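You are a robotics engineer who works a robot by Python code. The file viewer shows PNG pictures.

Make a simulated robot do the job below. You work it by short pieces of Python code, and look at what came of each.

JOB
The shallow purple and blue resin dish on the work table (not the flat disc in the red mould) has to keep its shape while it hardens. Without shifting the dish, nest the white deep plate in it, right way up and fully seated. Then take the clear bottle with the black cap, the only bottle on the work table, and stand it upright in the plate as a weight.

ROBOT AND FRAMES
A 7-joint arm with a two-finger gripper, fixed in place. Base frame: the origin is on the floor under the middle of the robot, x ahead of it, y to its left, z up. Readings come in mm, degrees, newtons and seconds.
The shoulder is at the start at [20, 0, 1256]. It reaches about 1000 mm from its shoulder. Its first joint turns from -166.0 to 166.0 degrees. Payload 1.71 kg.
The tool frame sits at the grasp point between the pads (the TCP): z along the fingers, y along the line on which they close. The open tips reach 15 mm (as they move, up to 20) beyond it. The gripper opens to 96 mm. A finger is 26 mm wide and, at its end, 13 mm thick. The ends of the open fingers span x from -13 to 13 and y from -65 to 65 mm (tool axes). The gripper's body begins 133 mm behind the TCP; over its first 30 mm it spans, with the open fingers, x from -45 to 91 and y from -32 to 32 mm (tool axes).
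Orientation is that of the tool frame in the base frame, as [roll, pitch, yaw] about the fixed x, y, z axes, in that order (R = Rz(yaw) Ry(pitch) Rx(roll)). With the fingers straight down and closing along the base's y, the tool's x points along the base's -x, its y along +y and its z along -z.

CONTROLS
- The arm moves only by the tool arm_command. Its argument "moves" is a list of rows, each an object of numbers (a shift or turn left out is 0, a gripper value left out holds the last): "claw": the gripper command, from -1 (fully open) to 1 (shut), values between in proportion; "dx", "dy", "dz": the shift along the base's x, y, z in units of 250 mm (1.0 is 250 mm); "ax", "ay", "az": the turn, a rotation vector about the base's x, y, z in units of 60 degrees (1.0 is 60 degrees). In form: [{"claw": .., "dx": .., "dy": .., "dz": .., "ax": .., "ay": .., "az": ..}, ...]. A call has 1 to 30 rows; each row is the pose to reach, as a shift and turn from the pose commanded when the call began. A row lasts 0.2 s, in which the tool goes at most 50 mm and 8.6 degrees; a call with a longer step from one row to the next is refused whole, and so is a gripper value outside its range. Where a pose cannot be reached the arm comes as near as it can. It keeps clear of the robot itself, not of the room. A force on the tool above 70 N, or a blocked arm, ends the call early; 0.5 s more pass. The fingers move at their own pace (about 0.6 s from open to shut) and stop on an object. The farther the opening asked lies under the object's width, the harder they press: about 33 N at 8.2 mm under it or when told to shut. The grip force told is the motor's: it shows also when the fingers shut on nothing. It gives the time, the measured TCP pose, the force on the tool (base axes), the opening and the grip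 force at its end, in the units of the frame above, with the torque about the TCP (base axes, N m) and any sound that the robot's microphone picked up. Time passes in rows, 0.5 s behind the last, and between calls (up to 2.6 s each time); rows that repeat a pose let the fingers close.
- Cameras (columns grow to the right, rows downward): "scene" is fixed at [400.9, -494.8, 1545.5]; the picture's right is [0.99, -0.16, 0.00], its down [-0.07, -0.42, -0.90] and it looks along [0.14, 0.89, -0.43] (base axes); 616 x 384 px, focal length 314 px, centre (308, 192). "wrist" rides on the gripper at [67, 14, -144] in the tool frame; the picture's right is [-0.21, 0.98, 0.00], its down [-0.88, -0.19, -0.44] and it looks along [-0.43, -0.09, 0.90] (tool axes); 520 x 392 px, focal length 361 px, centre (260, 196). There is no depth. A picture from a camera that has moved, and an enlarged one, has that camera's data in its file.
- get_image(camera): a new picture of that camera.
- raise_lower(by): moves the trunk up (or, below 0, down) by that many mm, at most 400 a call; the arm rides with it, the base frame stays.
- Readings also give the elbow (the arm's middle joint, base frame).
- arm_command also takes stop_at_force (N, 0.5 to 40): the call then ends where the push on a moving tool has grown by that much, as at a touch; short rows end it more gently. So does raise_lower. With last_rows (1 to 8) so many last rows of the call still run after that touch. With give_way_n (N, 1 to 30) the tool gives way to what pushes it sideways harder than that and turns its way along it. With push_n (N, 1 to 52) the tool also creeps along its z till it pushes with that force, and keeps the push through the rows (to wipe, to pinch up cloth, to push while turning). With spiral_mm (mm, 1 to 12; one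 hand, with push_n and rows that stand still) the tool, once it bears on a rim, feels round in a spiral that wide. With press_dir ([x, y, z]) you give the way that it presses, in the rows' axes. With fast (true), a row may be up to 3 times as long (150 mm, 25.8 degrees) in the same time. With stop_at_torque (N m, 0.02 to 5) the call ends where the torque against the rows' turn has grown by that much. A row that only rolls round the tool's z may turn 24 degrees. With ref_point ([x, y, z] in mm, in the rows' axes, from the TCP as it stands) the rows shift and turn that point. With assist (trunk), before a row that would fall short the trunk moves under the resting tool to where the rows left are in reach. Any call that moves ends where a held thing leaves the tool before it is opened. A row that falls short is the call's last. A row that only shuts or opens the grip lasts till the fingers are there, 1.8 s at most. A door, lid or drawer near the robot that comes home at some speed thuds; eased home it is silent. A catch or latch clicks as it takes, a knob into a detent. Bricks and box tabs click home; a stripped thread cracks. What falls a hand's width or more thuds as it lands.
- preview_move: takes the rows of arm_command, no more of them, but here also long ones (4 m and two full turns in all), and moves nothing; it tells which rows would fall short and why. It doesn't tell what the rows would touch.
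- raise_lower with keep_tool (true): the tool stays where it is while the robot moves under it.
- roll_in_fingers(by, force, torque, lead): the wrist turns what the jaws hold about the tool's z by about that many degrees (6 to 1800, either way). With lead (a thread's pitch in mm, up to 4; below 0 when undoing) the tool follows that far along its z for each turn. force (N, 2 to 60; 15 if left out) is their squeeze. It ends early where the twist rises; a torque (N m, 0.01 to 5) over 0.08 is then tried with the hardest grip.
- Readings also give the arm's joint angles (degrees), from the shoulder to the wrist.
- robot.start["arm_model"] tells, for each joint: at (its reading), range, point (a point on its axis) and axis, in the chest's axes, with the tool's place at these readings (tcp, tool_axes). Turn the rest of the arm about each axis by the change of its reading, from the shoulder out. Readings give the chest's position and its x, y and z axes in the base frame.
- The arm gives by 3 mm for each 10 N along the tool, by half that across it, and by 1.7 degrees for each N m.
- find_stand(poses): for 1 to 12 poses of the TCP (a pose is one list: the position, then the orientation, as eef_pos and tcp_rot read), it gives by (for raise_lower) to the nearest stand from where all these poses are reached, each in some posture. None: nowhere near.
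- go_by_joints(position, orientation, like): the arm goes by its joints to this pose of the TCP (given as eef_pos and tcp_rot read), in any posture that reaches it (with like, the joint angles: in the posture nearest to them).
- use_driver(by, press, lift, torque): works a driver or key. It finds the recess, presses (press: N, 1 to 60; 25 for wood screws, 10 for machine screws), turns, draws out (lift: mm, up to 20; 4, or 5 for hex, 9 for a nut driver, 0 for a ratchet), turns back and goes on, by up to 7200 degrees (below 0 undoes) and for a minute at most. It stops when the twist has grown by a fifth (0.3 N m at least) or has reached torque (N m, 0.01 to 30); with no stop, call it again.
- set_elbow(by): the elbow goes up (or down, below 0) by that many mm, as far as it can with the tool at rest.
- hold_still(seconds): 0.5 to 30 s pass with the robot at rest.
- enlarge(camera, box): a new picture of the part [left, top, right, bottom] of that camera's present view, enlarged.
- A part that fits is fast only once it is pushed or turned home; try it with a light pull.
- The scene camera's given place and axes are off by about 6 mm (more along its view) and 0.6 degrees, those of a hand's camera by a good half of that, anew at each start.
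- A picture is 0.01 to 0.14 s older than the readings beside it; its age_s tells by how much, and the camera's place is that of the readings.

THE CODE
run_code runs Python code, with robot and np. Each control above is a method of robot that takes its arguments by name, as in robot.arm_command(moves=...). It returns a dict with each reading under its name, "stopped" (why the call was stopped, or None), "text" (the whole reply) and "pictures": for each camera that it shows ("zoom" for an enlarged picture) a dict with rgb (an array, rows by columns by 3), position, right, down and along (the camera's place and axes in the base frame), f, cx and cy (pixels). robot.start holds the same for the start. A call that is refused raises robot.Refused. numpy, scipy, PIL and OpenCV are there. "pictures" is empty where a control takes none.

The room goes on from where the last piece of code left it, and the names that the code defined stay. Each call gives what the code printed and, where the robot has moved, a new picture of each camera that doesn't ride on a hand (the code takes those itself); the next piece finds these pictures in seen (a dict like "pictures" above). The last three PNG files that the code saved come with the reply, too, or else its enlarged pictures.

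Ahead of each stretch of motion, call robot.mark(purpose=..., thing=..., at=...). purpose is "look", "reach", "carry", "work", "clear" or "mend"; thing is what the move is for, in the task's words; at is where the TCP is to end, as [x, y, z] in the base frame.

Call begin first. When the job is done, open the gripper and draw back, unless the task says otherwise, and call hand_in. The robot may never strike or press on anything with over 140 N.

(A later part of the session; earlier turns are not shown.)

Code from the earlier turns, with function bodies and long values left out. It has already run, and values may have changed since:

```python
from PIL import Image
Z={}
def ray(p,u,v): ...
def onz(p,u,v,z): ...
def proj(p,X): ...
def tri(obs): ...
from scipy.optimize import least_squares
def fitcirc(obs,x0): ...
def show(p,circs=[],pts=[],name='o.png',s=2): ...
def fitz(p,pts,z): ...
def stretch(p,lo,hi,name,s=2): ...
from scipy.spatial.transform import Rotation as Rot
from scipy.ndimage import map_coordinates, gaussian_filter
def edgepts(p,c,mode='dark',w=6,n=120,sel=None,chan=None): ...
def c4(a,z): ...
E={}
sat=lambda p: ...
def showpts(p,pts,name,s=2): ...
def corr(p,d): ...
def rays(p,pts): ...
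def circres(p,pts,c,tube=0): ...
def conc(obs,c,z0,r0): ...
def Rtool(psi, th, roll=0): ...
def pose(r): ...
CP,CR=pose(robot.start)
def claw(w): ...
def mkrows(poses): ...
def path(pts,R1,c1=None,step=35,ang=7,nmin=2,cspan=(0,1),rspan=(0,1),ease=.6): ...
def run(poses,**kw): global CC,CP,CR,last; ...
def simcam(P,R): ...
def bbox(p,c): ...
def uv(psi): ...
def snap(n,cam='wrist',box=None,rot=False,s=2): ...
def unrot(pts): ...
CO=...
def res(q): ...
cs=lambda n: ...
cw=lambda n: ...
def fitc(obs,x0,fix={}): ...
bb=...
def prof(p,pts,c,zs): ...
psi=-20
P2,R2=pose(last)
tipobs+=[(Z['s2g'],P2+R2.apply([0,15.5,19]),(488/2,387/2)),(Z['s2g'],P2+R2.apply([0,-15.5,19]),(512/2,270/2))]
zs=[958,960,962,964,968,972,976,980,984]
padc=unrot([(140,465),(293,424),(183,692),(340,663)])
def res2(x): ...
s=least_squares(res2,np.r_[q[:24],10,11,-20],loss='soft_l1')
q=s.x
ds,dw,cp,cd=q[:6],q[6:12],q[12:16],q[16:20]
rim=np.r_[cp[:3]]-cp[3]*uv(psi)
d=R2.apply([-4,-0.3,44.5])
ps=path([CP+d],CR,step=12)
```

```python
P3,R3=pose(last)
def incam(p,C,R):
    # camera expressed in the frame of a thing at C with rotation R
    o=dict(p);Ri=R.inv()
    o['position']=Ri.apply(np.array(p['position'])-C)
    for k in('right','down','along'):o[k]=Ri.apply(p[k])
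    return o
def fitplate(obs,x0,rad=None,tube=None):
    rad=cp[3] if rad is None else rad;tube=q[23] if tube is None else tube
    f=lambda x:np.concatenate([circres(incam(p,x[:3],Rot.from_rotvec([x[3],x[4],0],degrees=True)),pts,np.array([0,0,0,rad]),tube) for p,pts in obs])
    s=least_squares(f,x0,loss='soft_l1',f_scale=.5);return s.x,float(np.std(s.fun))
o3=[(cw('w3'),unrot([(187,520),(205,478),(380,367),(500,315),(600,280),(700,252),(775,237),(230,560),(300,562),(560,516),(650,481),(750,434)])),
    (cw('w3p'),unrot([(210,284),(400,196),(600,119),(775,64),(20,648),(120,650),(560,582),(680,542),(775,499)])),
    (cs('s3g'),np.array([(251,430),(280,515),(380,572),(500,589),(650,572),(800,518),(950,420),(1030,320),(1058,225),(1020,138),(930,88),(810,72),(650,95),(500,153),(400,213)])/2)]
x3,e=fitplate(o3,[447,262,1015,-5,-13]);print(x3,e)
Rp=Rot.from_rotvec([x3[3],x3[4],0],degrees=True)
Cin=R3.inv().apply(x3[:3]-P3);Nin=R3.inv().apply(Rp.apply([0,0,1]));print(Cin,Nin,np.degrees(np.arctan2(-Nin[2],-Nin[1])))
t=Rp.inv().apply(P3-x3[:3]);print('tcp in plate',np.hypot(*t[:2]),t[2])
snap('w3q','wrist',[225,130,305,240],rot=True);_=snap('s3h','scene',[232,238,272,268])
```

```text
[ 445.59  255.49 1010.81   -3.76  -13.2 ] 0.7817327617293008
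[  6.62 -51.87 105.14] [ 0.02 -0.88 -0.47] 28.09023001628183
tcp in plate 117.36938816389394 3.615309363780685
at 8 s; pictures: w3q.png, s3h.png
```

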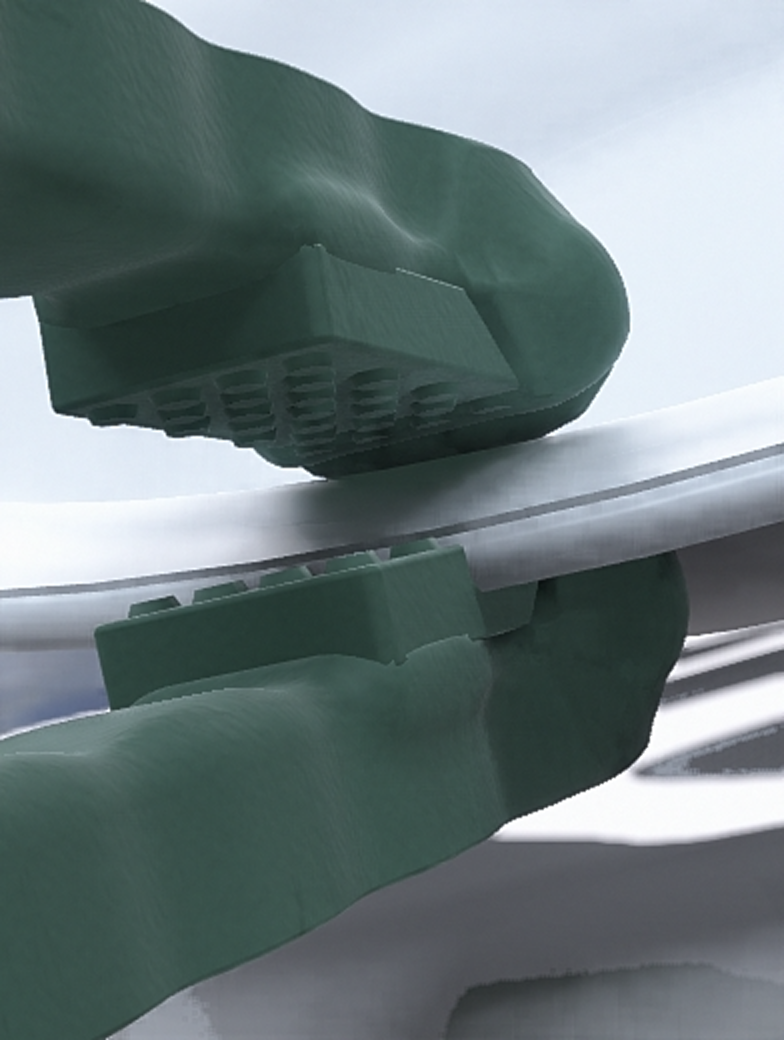

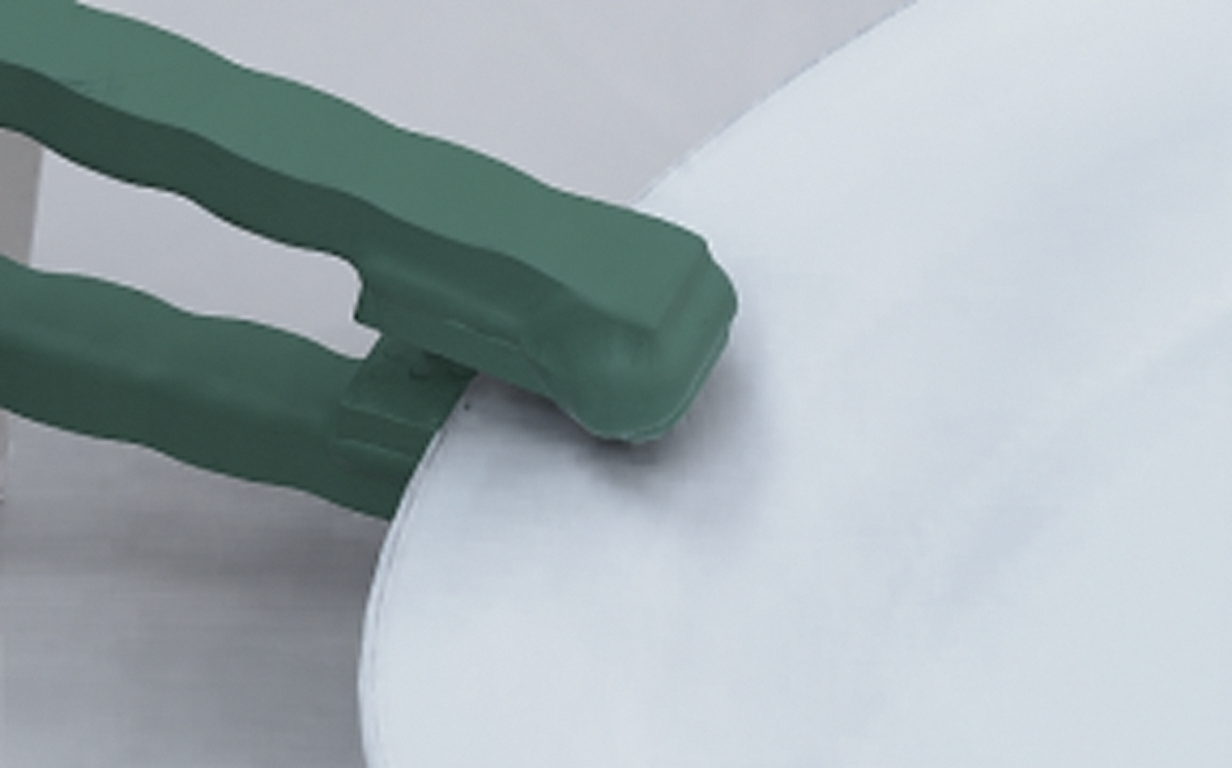

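```python
def circres(p,pts,c,tube=0):
    # exact signed distance from each ray to the circle
    o,d=rays(p,pts);c=np.asarray(c,float)
    X=o+d*((c[2]-o[2])/d[:,2])[:,None];sg=np.sign(np.linalg.norm(X[:,:2]-c[:2],axis=1)-c[3])
    def dist(t):
        V=np.stack([c[0]+c[3]*np.cos(t),c[1]+c[3]*np.sin(t),c[2]+0*t],-1)-o
        return np.sqrt(np.maximum((V*V).sum(-1)-((V*d[:,None,:]).sum(-1))**2,0))
    t=np.tile(np.linspace(0,2*np.pi,360,endpoint=False),(len(d),1));w=2*np.pi/360
    for _ in range(4):
        D=dist(t);tb=t[np.arange(len(d)),D.argmin(1)];t=tb[:,None]+np.linspace(-w,w,21);w/=10
    return sg*dist(t).min(1)-tube
for nm,ob in(('all',o3),('wrist',o3[:2]),('scene',o3[2:])):
    x,e=fitplate(ob,x3);Rp=Rot.from_rotvec([x[3],x[4],0],degrees=True)
    Cin=R3.inv().apply(x[:3]-P3);Nin=R3.inv().apply(Rp.apply([0,0,1]));t=Rp.inv().apply(P3-x[:3])
    print(nm,x,round(e,2),Cin,Nin,np.degrees(np.arctan2(-Nin[2],-Nin[1])).round(1),'tcp',np.hypot(*t[:2]).round(1),t[2].round(1))
x,e=fitplate(o3[:2],x3)
def ring(x,rad=None,n=200):
    t=np.linspace(0,2*np.pi,n);rad=rad or cp[3]
    return x[:3]+Rot.from_rotvec([x[3],x[4],0],degrees=True).apply(np.c_[rad*np.cos(t),rad*np.sin(t),0*t])
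showpts(Z['w3'],proj(cw('w3'),ring(x)),'a.png');Image.open('a.png').rotate(-90,expand=True).save('a.png')
showpts(Z['s3g'],np.r_[proj(cs('s3g'),ring(x)),proj(cs('s3g'),P3+R3.apply([0,-9,19]))],'b.png')
```

```text
all [ 445.57  255.55 1010.8    -3.76  -13.2 ] 0.81 [  6.57 -51.86 105.11] [ 0.02 -0.88 -0.47] 28.1 tcp 117.3 3.6
wrist [ 447.19  258.2  1011.07   -3.93  -13.13] 0.65 [  3.53 -52.27 105.63] [ 0.02 -0.88 -0.47] 28.1 tcp 117.9 3.6
scene [ 445.68  255.87 1010.08   -3.69  -13.38] 0.35 [  6.23 -51.15 105.28] [ 0.02 -0.88 -0.47] 28.2 tcp 117.1 4.6
at 8 s; pictures: a.png, b.png
```

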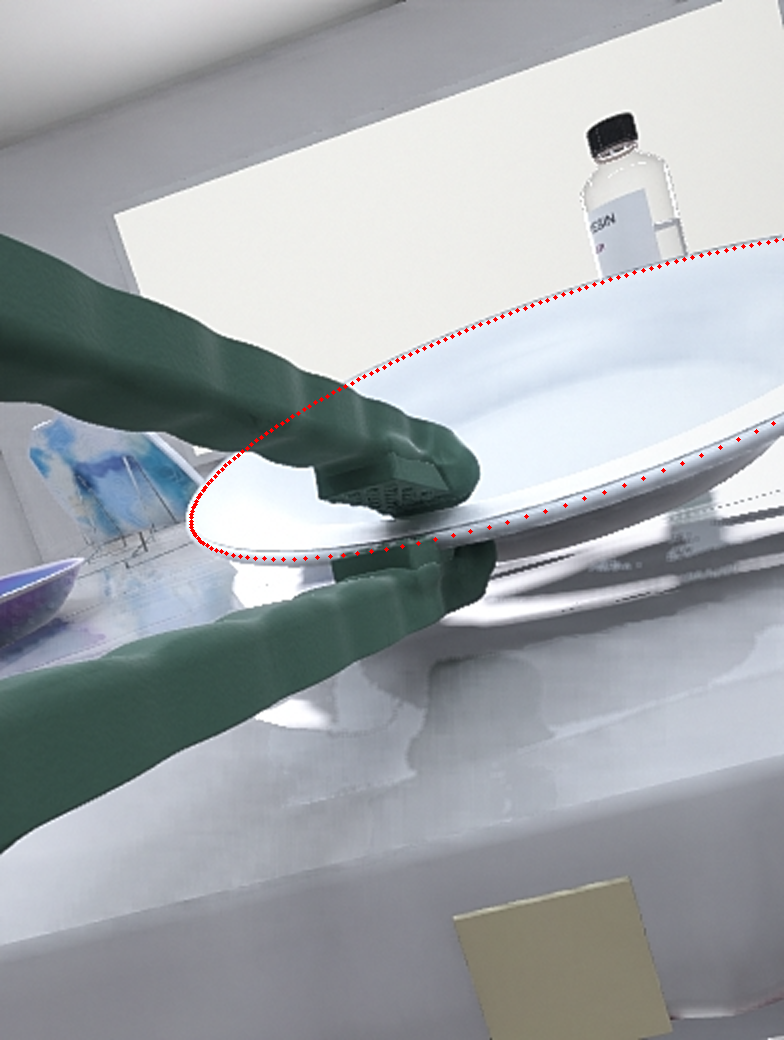

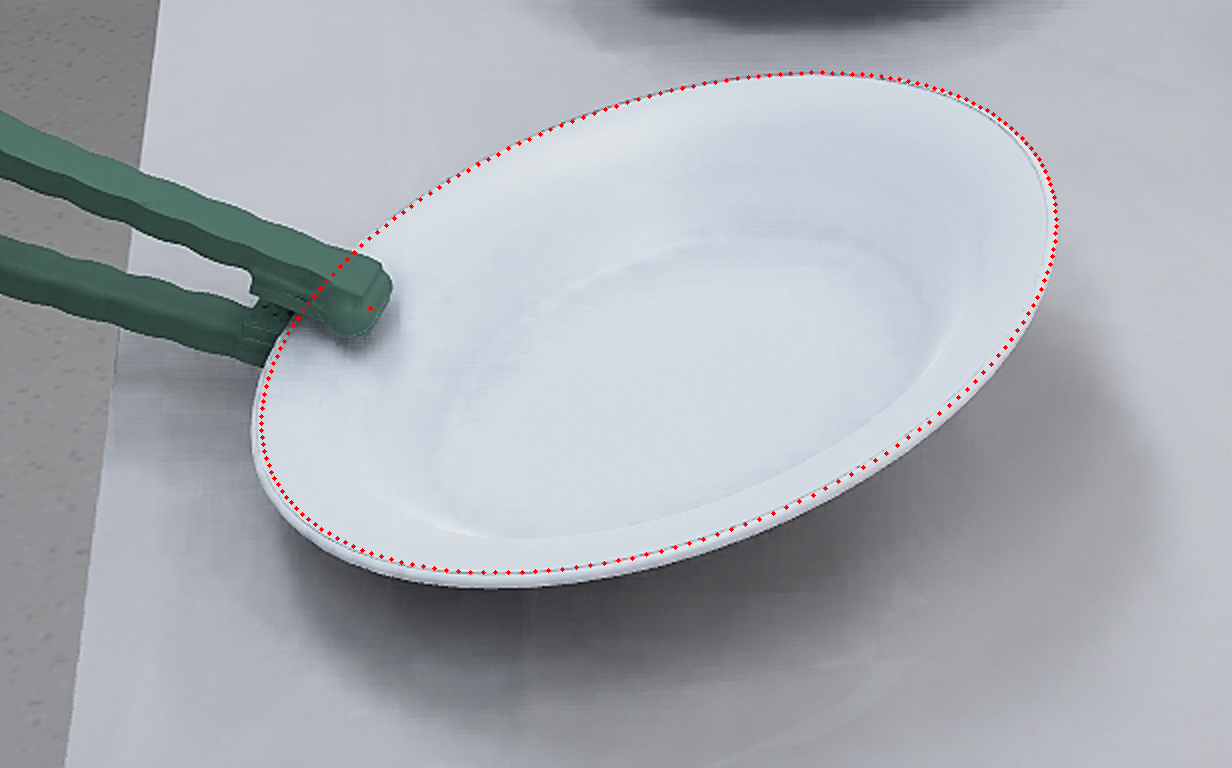

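```python
x,e=fitplate(o3[:2],x3);Rp=Rot.from_rotvec([x[3],x[4],0],degrees=True)
Nin=R3.inv().apply(Rp.apply([0,0,1]));Cin=np.array([4.5,-52,105.4])
def toolfor(C,psi,alpha):
    n=np.array([0,0,1])*np.cos(np.radians(alpha))+uv(psi)*np.sin(np.radians(alpha))
    R=Rtool(psi,28.1+alpha);m=R.apply(Nin);ax=np.cross(m,n)
    R=Rot.from_rotvec(ax)*R
    return np.array(C)-R.apply(Cin),R
Ph,Rh=toolfor([cd[0],cd[1],1035],5,5.3);Pf,_=toolfor([cd[0],cd[1],997.5],5,5.3);print(Ph,Pf)
ps=path([CP+[3,12,40],(362,400,1072),(405,550,1072),Ph],Rh,step=35,rspan=(.08,.9))
for P,R,c in ps:
    C=P+R.apply(Cin);n=R.apply(Nin);print(C.round(),round(C[2]-32*n[2]-80*np.hypot(*n[:2])),round(np.hypot(*(C[:2]-cd[:2]))))
pv=robot.preview_move(moves=mkrows(ps))['text'];print(pv)
if 'every row' in pv:
    robot.mark(purpose='carry',thing='white deep plate',at=Pf.tolist())
    r=run(ps)
    snap('w4',rot=True);_=snap('s4','scene',[255,170,345,228])
```

```text
[ 422.82  605.04 1049.5 ] [ 422.82  605.04 1012.  ]
[ 451.  260. 1026.] 975 361
[ 452.  266. 1043.] 993 355
[ 457.  280. 1057.] 1008 341
[ 462.  306. 1070.] 1024 314
[ 469.  342. 1081.] 1037 278
[ 477.  379. 1082.] 1041 239
[ 487.  417. 1077.] 1039 200
[ 497.  457. 1072.] 1038 160
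[ 507.  495. 1068.] 1035 120
[ 517.  530. 1064.] 1028 84
[ 524.  560. 1059.] 1022 53
[ 530.  583. 1050.] 1011 29
[ 536.  599. 1041.] 1002 12
[ 539.  611. 1035.] 996 0
every row is in reach
time: 11.8
eef_pos: [420.6, 603.0, 1048.4]
tcp_rot: [-123.6, -0.8, -84.9]
contact_force: [0.2, 0.2, -0.1]
moment: [-0.03, 0.12, -0.04]
gripper_width: 4.6
grip_force: 30.8
joint angles: [-73.6, 59.2, 0.7, 81.3, -82.2, 53.3, 40.7]
elbow: [123.6, 351.8, 1429.8]
joints allow a turn about the tool's z of: [140.0, -210.0]
trunk travel left (down, up): [-335.0, 51.0]
chest position: [20.5, -0.0, 1255.7]
chest axes: [[0.9999, 0.0, -0.0165], [0.0, 1.0, 0.0001], [0.0165, -0.0001, 0.9999]]
at 12 s; pictures: scene, w4.png, s4.png
```

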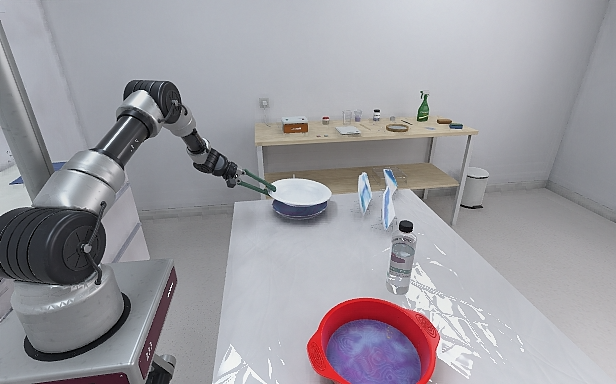

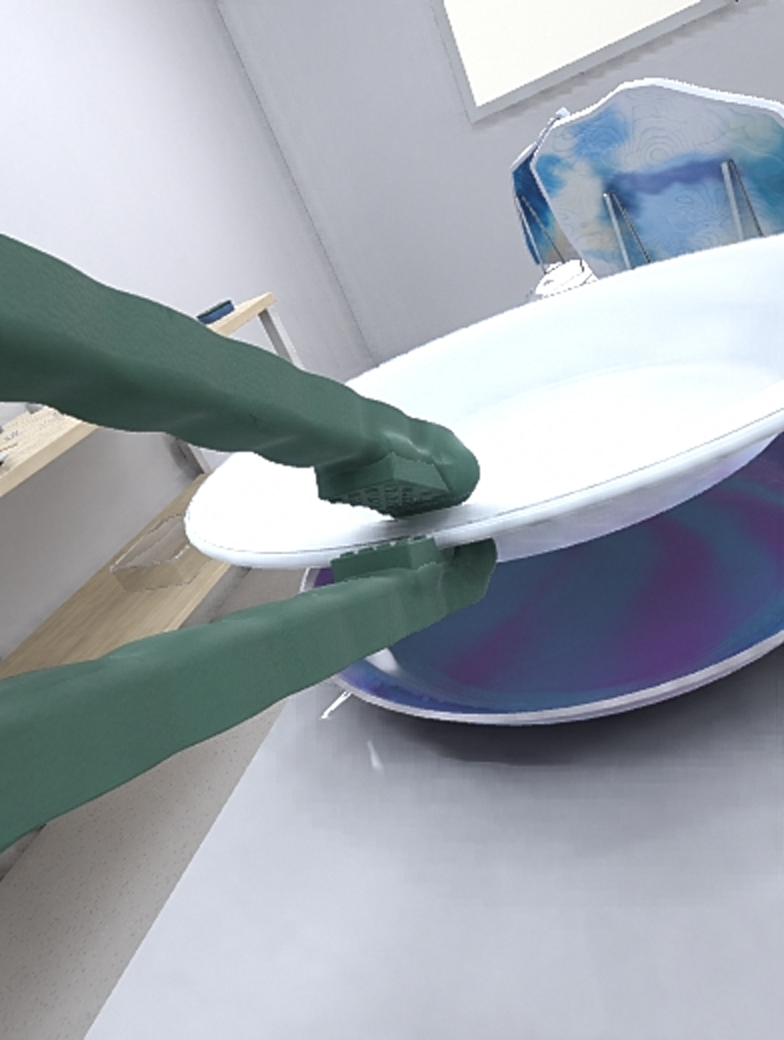

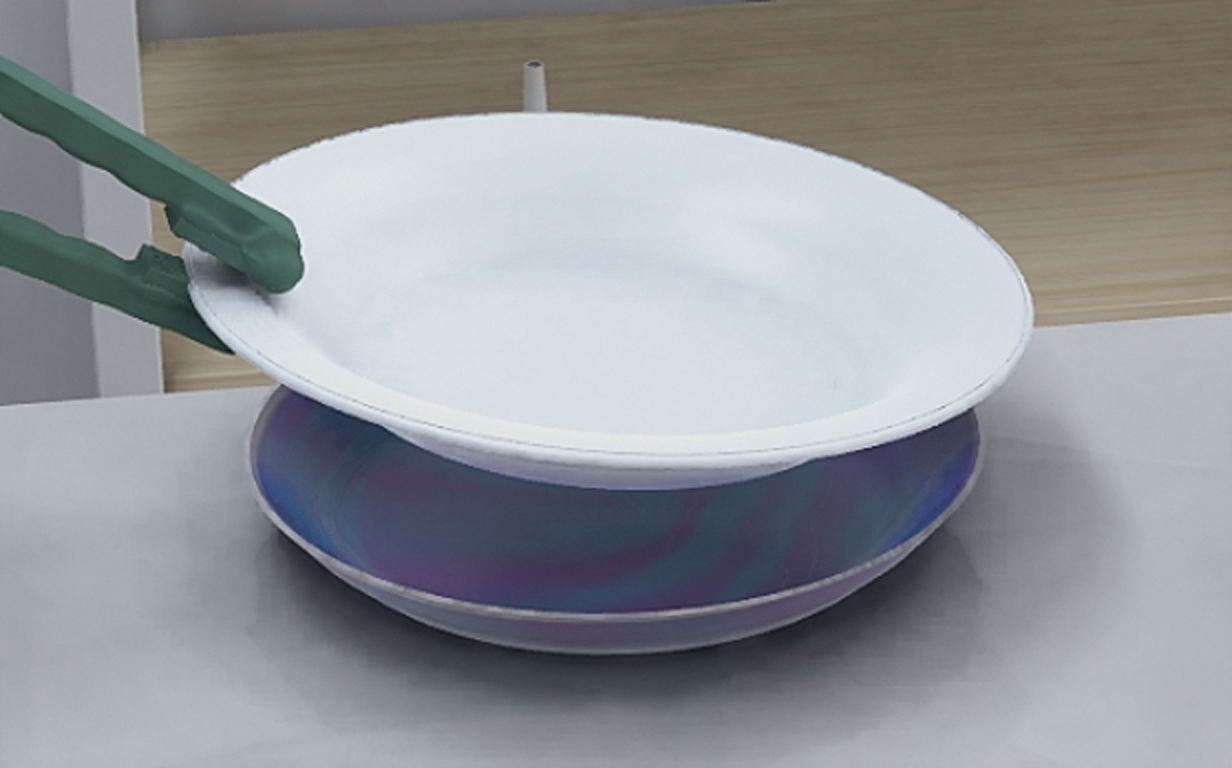

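```python
P4,R4=pose(last)
p4w=unrot([(186,522),(205,478),(380,368),(500,316),(620,274),(700,252),(775,235),(230,564),(300,567),(560,520),(650,485),(750,438)])
p4s=np.array([(186,270),(215,335),(300,393),(400,432),(500,456),(650,468),(800,458),(920,430),(1000,385),(1034,315),(1000,245),(900,180),(750,132),(600,113),(450,116),(320,143),(250,174)])/2
d4w=unrot([(303,582),(312,569),(335,683),(380,706),(450,722),(520,725),(600,716),(680,693),(740,668),(780,647)])
xw,e=fitplate([(cw('w4'),p4w)],[537,609,1034,0,5]);print('plate w',xw,e)
xs,e=fitplate([(cs('s4'),p4s)],[537,609,1034,0,5]);print('plate s',xs,e)
xa,e=fitplate([(cs('s4'),p4s),(cw('w4'),p4w)],[537,609,1034,0,5]);print('plate all',xa,e)
s=least_squares(lambda c:circres(cw('w4'),d4w,np.r_[c,cd[3]],1.4),cd[:3]);print('dish w',s.x,s.fun)
s=least_squares(lambda c:np.r_[circres(cw('w4'),d4w,c,1.4),circres(cs('dish'),E['ds'][::8],c,1.4)],cd);print('dish all',s.x,s.fun);cd4=s.x
print(cd)
```

```text
plate w [ 534.77  607.68 1033.92   -0.78    5.81] 0.5432698596517893
plate s [ 539.11  610.55 1034.57   -0.38    4.99] 0.2581492966786734
plate all [ 539.63  614.55 1032.38   -0.28    5.05] 0.8228975245944764
dish w [535.68 608.14 979.25] [ 0.86 -0.86  0.27 -0.38 -0.35  0.07  0.41  0.12 -0.06 -0.14]
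dish all [537.97 610.2  980.01 111.08] [-1.23 -3.06  0.46  0.5   1.04  1.73  2.29  2.15  2.06  2.02  1.31  1.52  0.96  0.66  0.24 -0.   -0.48 -1.33 -2.34 -2.41 -2.39 -2.36 -2.02 -0.08
 -0.16]
[539.4  610.66 981.   110.24]
at 12 s; pictures: none, as the robot has not moved
```

```python
r=run(path([CP+[0.7,0.4,-38]],CR,step=12),stop_at_force=4)
snap('w5',rot=True);snap('w5q','wrist',[240,100,350,250],rot=True);_=snap('s5','scene',[255,170,345,228])
```

```text
time: 13.7
eef_pos: [421.8, 605.7, 1009.7]
tcp_rot: [-123.3, -0.8, -84.9]
contact_force: [0.1, 0.5, -0.1]
moment: [0.0, 0.06, 0.0]
gripper_width: 4.6
grip_force: 30.9
joint angles: [-74.1, 63.6, -0.1, 79.2, -83.5, 52.6, 43.6]
elbow: [124.7, 362.5, 1401.7]
joints allow a turn about the tool's z of: [130.0, -210.0]
trunk travel left (down, up): [-335.0, 51.0]
chest position: [20.7, 0.3, 1255.7]
chest axes: [[0.9999, 0.0, -0.0166], [0.0, 1.0, -0.0002], [0.0166, 0.0002, 0.9999]]
at 14 s; pictures: scene, w5.png, w5q.png, s5.png
```

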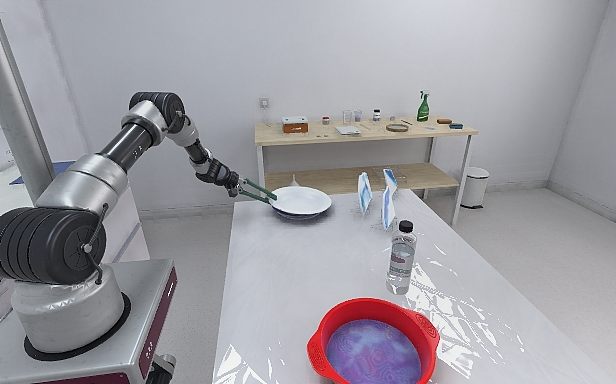

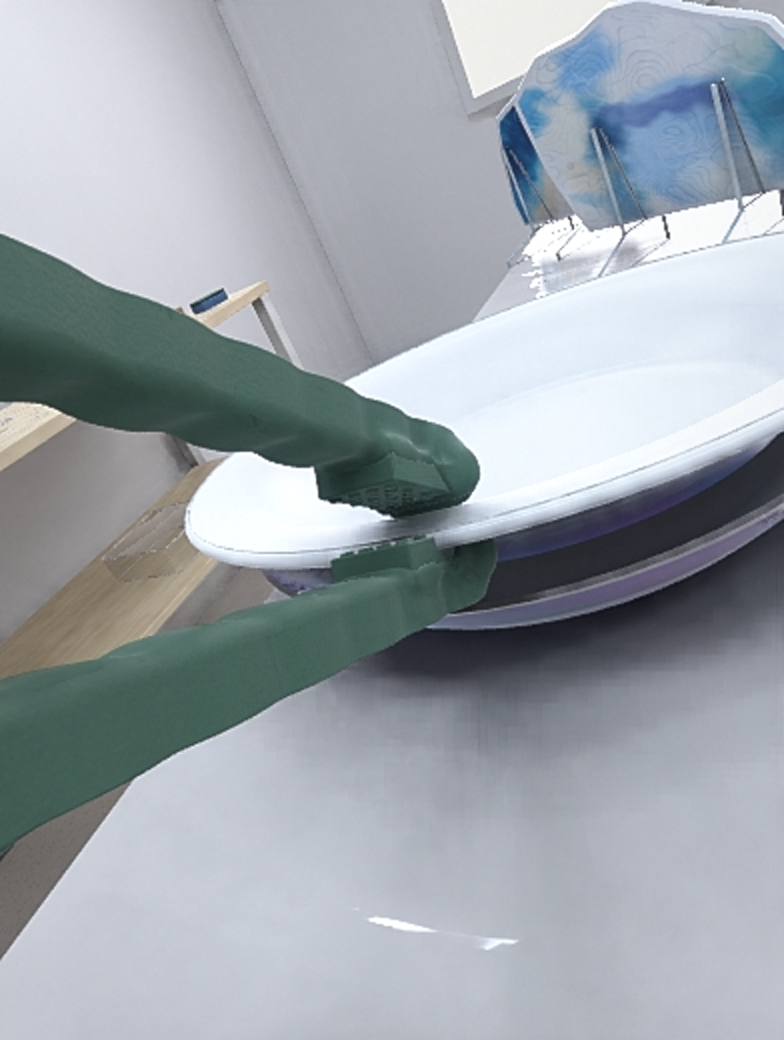

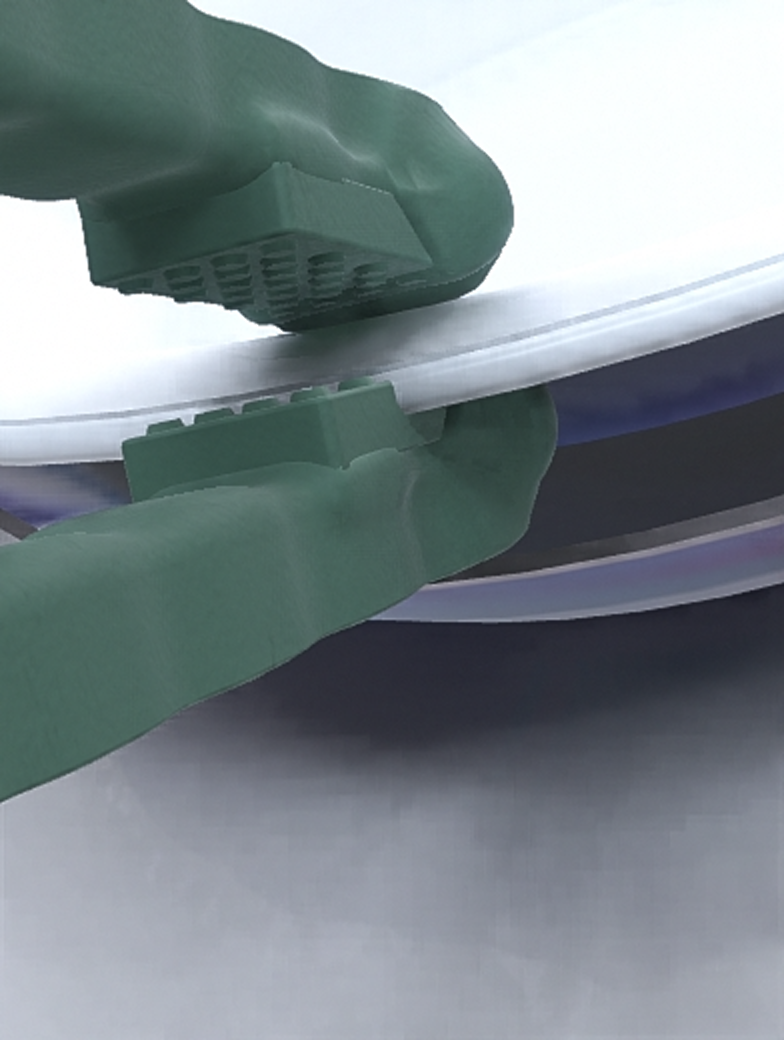

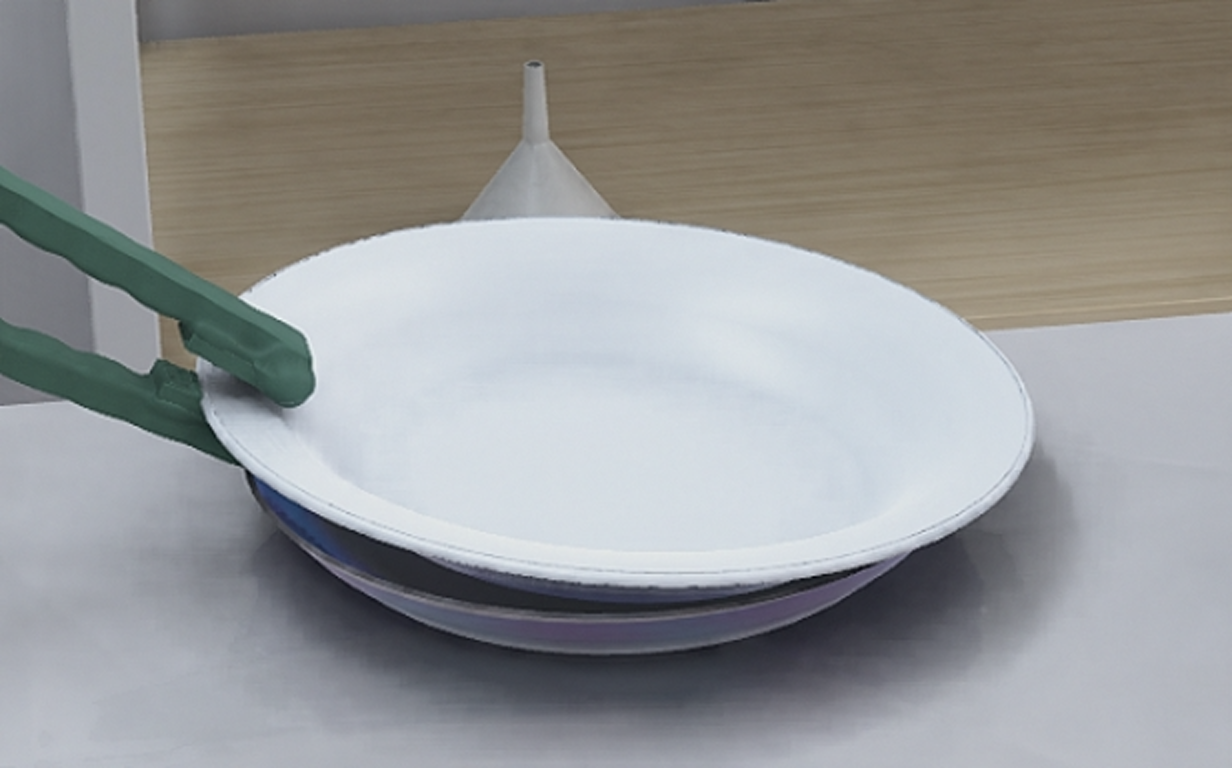

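```python
robot.mark(purpose='clear',thing='white deep plate',at=(CP-45*uv(5)).tolist())
ps=[(CP.copy(),CR,claw(13))]+[(CP-d*uv(5),CR,claw(13)) for d in(3,7,11,15,19,23,28,36,45)]
r=run(ps)
snap('w6',rot=True);snap('w6q','wrist',[170,0,350,300],rot=True);_=snap('s6','scene',[255,170,345,228])
```

```text
time: 16.5
eef_pos: [379.3, 600.1, 1010.8]
tcp_rot: [-123.5, -0.8, -84.9]
contact_force: [0.9, -0.2, 0.0]
moment: [0.0, 0.0, 0.0]
gripper_width: 13.0
grip_force: 0.0
joint angles: [-77.7, 62.0, 0.4, 83.6, -82.8, 54.8, 47.3]
elbow: [99.5, 366.5, 1410.5]
joints allow a turn about the tool's z of: [130.0, -210.0]
trunk travel left (down, up): [-335.0, 51.0]
chest position: [20.7, 0.2, 1255.7]
chest axes: [[0.9999, 0.0, -0.0166], [0.0, 1.0, -0.0001], [0.0166, 0.0001, 0.9999]]
at 16 s; pictures: scene, w6.png, w6q.png, s6.png
```

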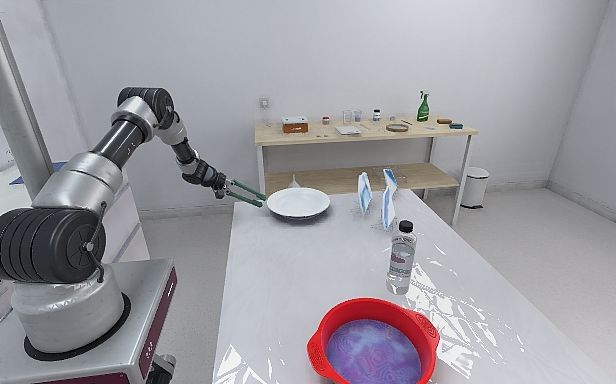

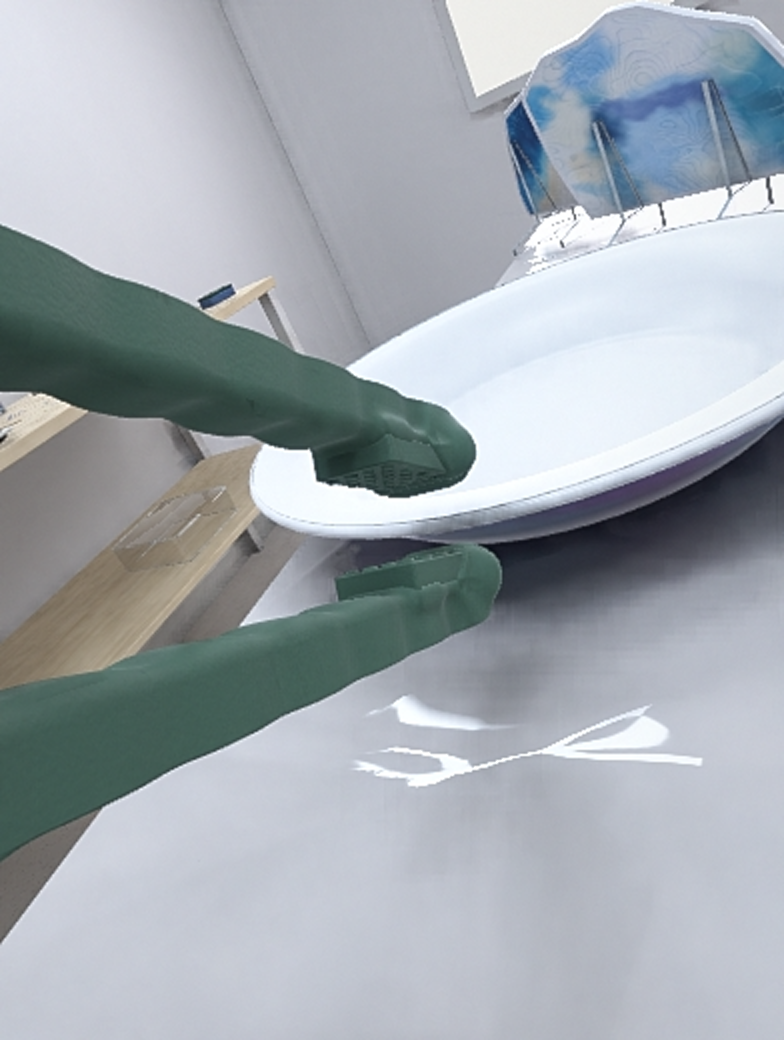

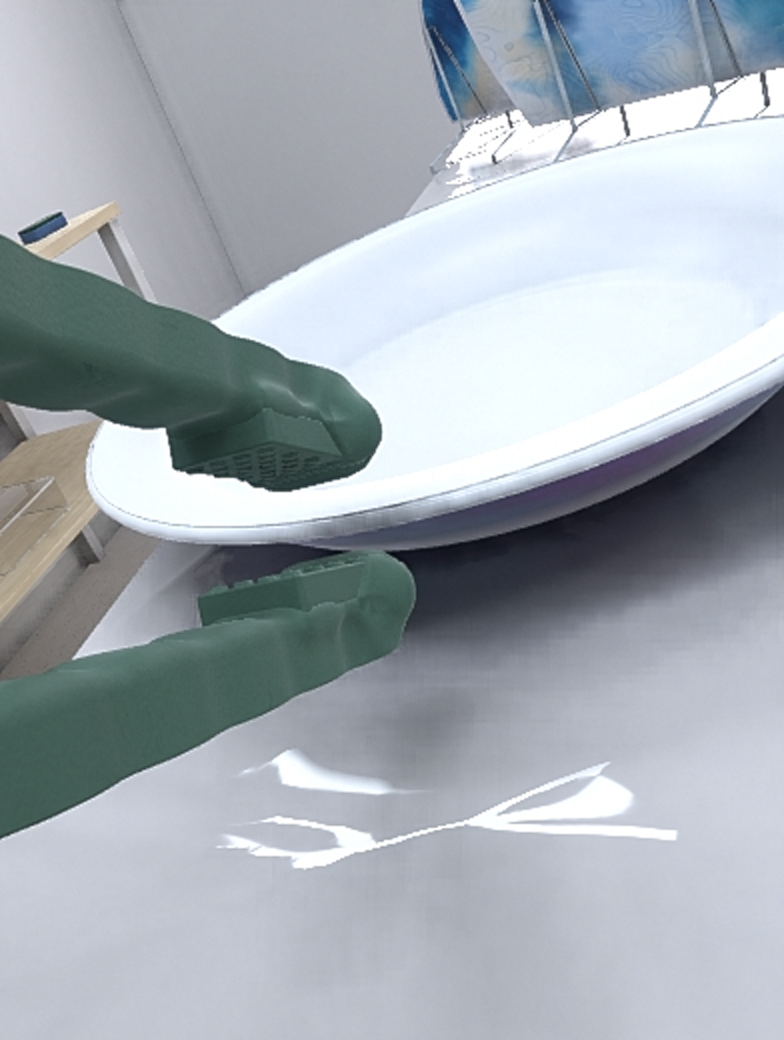

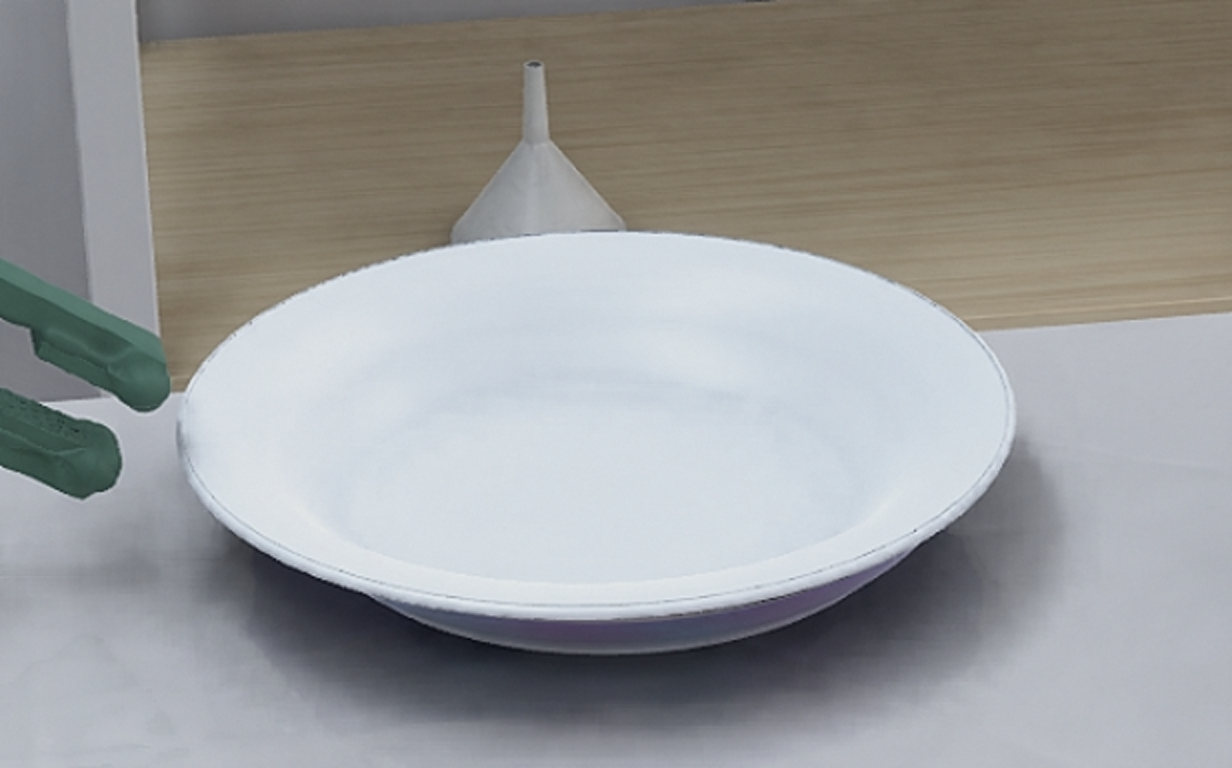

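```python
p6s=np.array([(177,440),(200,502),(280,563),(400,603),(560,620),(700,610),(850,573),(960,515),(1017,420),(980,335),(880,276),(750,241),(620,232),(480,240),(350,270),(240,325)])/2
p6w=np.r_[unrot([(250,485),(262,447),(400,335),(500,285),(620,243),(760,212),(280,525),(340,538),(420,537),(520,520),(620,489),(720,445),(775,412)])]
xs,e=fitplate([(cs('s6'),p6s)],[535,609,990,0,0]);print('s',xs,e)
ep=edgepts(cs('s6'),[xs[0],xs[1],xs[2],cp[3]+2.5],mode='fall',w=4);xs,e=fitplate([(cs('s6'),ep)],xs);print('s edges',xs,e,len(ep))
x0,e=fitplate([(cs('plate'),E['ps'])],np.r_[cp[:3],0,0]);print('on table, same method',x0,e)
xw,e=fitplate([(cw('w6'),p6w)],[535,609,990,0,0]);print('w',xw,e)
xa,e=fitplate([(cw('w6'),p6w),(cs('s6'),p6s)],[535,609,990,0,0]);print('all',xa,e)
for n in('s4','s5','s6'):
    g=gaussian_filter(Z[n]['rgb'].astype(float).mean(2),.8);o=[]
    for u,v in((220,315),(260,324),(300,327),(350,324),(400,310),(430,293)):
        pr=g[v-5:v+6,u-1:u+2].mean(1);d=np.clip(pr[:-1]-pr[1:],0,None)**2;o.append(round(v-5+(d*np.arange(10)).sum()/d.sum(),2))
    print(n,np.array(o))
```

```text
s [532.61 603.07 994.71  -0.    -0.17] 0.414613979238735
s edges [533.36 607.18 992.35  -0.    -0.13] 0.4142779723597676 115
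on table, same method [450.89 259.58 986.21  -0.12  -0.03] 0.3405499025165092
w [531.87 610.17 990.24   0.11  -0.18] 0.38553289536391777
all [533.71 611.99 989.72   0.22  -0.4 ] 0.5686685037080786
s4 [313.7  323.16 326.18 322.31 308.71 292.68]
s5 [313.7  323.15 326.19 322.31 308.69 292.77]
s6 [313.97 323.18 326.21 322.28 308.64 292.62]
at 16 s; pictures: none, as the robot has not moved
```

```python
captop,e=tri([(cs('bottle'),647/2,110/2),(cw('w1b'),*unrot([(302,102)])[0]),(cw('w2'),*unrot([(614,156)])[0]),(cw('w3'),*unrot([(610,123)])[0])]);print('cap',captop,e)
bb=[(cs('bottle'),bb[0][1]),(cw('w1b'),bb[1][1])];print(fitc(bb,[735,120,952,30]))
def axisdist(p,u,v,c):
    o,d=ray(p,u,v);n=np.cross(d,[0,0,1]);n/=np.linalg.norm(n);return round(float((np.r_[c[:2],0]-o)@n),1)
print([axisdist(cs('bottle'),u/2,v/2,captop) for u,v in((514,330),(716,330),(492,510),(686,510))],[axisdist(cw('w1b'),u,v,captop) for u,v in unrot([(264,510),(541,510),(335,780),(600,780)])])
B=np.r_[captop[:2],1085.]
for ps_,th in((-30,5),(-40,5),(-30,12),(-20,10)):
    Rb=Rtool(ps_,th,-90);pre=B-110*Rb.apply([0,0,1])
    ps=path([CP+[-2,-20,55],(450,380,1115),pre],Rb,c1=-1,step=42,ang=8,rspan=(.06,.95),cspan=(.25,.6))
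    Rq=Rtool(8,th,-90)
    ex=[(B,Rb,-1),(B+[0,0,80],Rb,-1),(np.array([560,380,1170.]),Rtool(-10,th,-90),-1),(np.array([534,610,1160.]),Rq,-1),(np.array([534,610,1095.]),Rq,-1),(np.array([400,590,1120.]),Rq,-1)]
    print(ps_,th,len(ps),robot.preview_move(moves=mkrows(ps+ex))['text'])
```

```text
cap [ 738.49  115.9  1157.16] [array([-0. ,  1.2]), array([-1.4,  0.5]), array([-0.7, -0. ]), array([0.9, 0.2])]
(array([738.94, 117.19, 953.56,  28.1 ]), 0.85)
[30.4, -29.5, 30.1, -29.5] [30.9, -29.8, 31.2, -29.1]
-30 5 21 every row is in reach
-40 5 20 every row is in reach
-30 12 21 every row is in reach
-20 10 21 every row is in reach
at 16 s; pictures: scene
```

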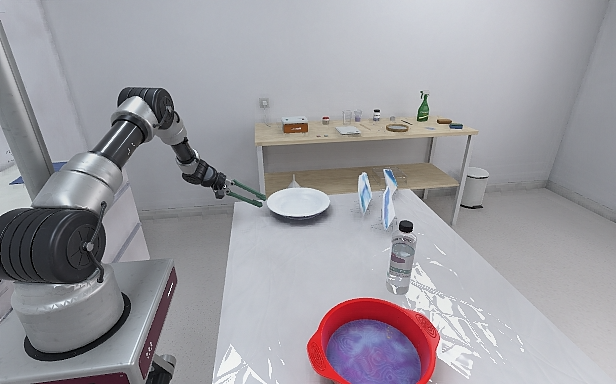

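```python
Rb=Rtool(-35,3,-90);zb=Rb.apply([0,0,1]);pre=B-85*zb
ps=path([CP+[-2,-20,55],(470,370,1110),B-170*zb,pre],Rb,c1=-1,step=42,ang=8,rspan=(.06,.88),cspan=(.25,.6))
pv=robot.preview_move(moves=mkrows(ps))['text'];print(len(ps),pv)
if 'every row' in pv:
    robot.mark(purpose='reach',thing='clear bottle with the black cap',at=B.tolist())
    r=run(ps)
    snap('w7');_=snap('s7','scene',[320,205,450,305])
```

```text
22 every row is in reach
time: 21.3
eef_pos: [668.6, 163.2, 1087.8]
tcp_rot: [179.9, -87.0, -35.0]
contact_force: [0.8, 0.3, -0.2]
moment: [-0.02, 0.01, 0.0]
gripper_width: 96.0
grip_force: 0.2
joint angles: [-51.6, 64.2, -20.9, 98.6, -96.0, 66.2, -15.1]
elbow: [266.0, 289.5, 1401.6]
joints allow a turn about the tool's z of: [190.0, -150.0]
trunk travel left (down, up): [-335.0, 51.0]
chest position: [20.6, 0.3, 1255.7]
chest axes: [[0.9999, 0.0, -0.0166], [0.0, 1.0, -0.0001], [0.0166, 0.0001, 0.9999]]
at 21 s; pictures: scene, w7.png, s7.png
```

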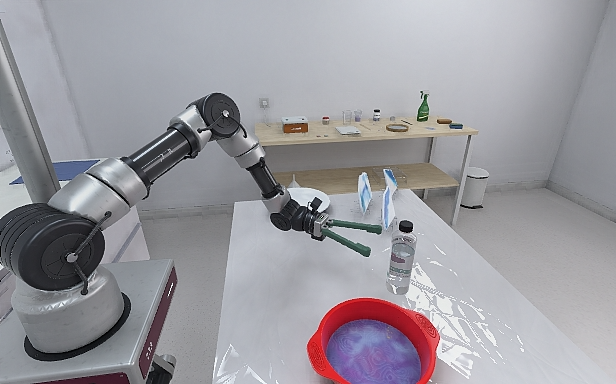

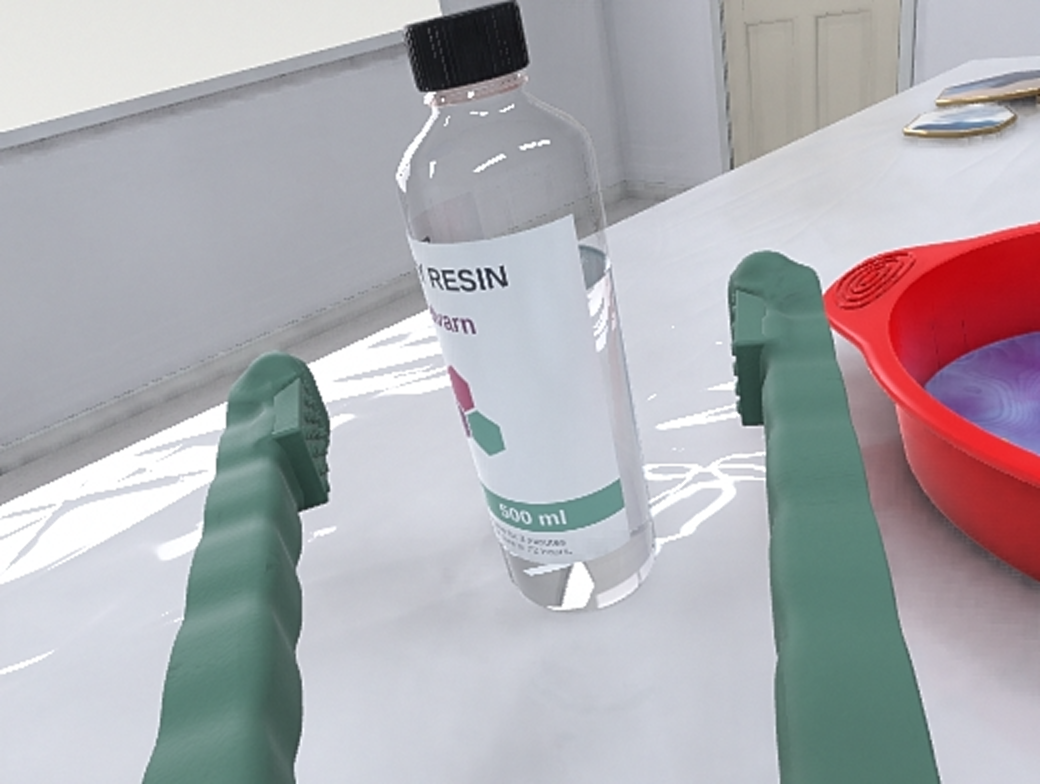

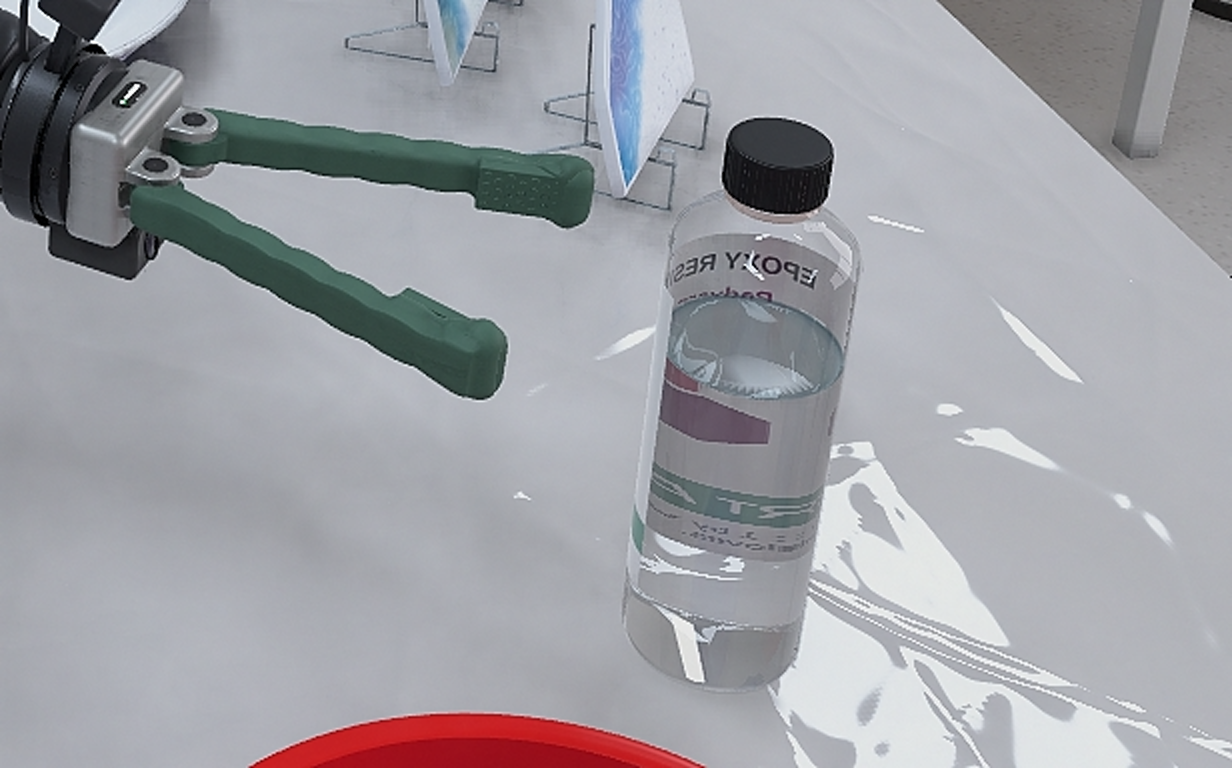

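```python
P7,R7=pose(last)
ed=np.array([(408,235),(606,235),(450,380),(631,380),(486,500),(650,500)])/2
print([axisdist(cw('w7'),u,v,captop) for u,v in ed])
s=least_squares(lambda c:[abs((lambda o,d:(np.r_[c,0]-o)@(np.cross(d,[0,0,1])/np.hypot(*d[:2])))(*ray(cw('w7'),u,v)))-30.1 for u,v in ed],captop[:2]);print(s.x,s.fun)
print(R7.inv().apply(np.r_[s.x,1085]-P7),R7.inv().apply(B-P7))
print(tri([(cs('bottle'),647/2,110/2),(cw('w7'),461/2,13/2)]))
print(fitc([(cw('w7'),np.array([(520,592),(545,607),(580,611),(615,602),(640,583)])/2)],[738,116,954,28],{0:s.x[0],1:s.x[1],3:28.5}))
```

```text
[28.4, -32.2, 28.9, -32.7, 29.0, -32.5]
[734.11 116.38] [-0.37 -0.24  0.14  0.2   0.23  0.03]
[ 1.42  0.64 80.55] [ 1.62 -1.49 84.41]
(array([ 737.13,  113.64, 1158.49]), [array([-0.3,  1.4]), array([-1.1, -1.3])])
(array([734.11, 116.38, 960.06,  28.5 ]), 0.31)
at 21 s; pictures: none, as the robot has not moved
```

```python
d=R7.apply([0,0.4,80])
robot.mark(purpose='reach',thing='clear bottle with the black cap',at=(P7+d).tolist())
ps=path([CP+d],CR,c1=claw(82),step=24);ps.append((ps[-1][0],CR,claw(48)))
r=run(ps)
snap('w8');_=snap('s8','scene',[320,205,450,305])
```

```text
time: 23.2
eef_pos: [731.1, 118.2, 1086.0]
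tcp_rot: [174.7, -86.8, -30.1]
contact_force: [0.2, 0.7, 1.3]
moment: [-0.01, 0.06, 0.03]
gripper_width: 60.1
grip_force: 32.9
joint angles: [-44.1, 66.5, -22.7, 92.1, -101.2, 61.6, -16.7]
elbow: [306.5, 253.4, 1386.0]
joints allow a turn about the tool's z of: [230.0, -150.0]
trunk travel left (down, up): [-335.0, 51.0]
chest position: [20.6, 0.3, 1255.2]
chest axes: [[0.9999, 0.0, -0.0166], [0.0, 1.0, -0.0001], [0.0166, 0.0001, 0.9999]]
at 23 s; pictures: scene, w8.png, s8.png
```

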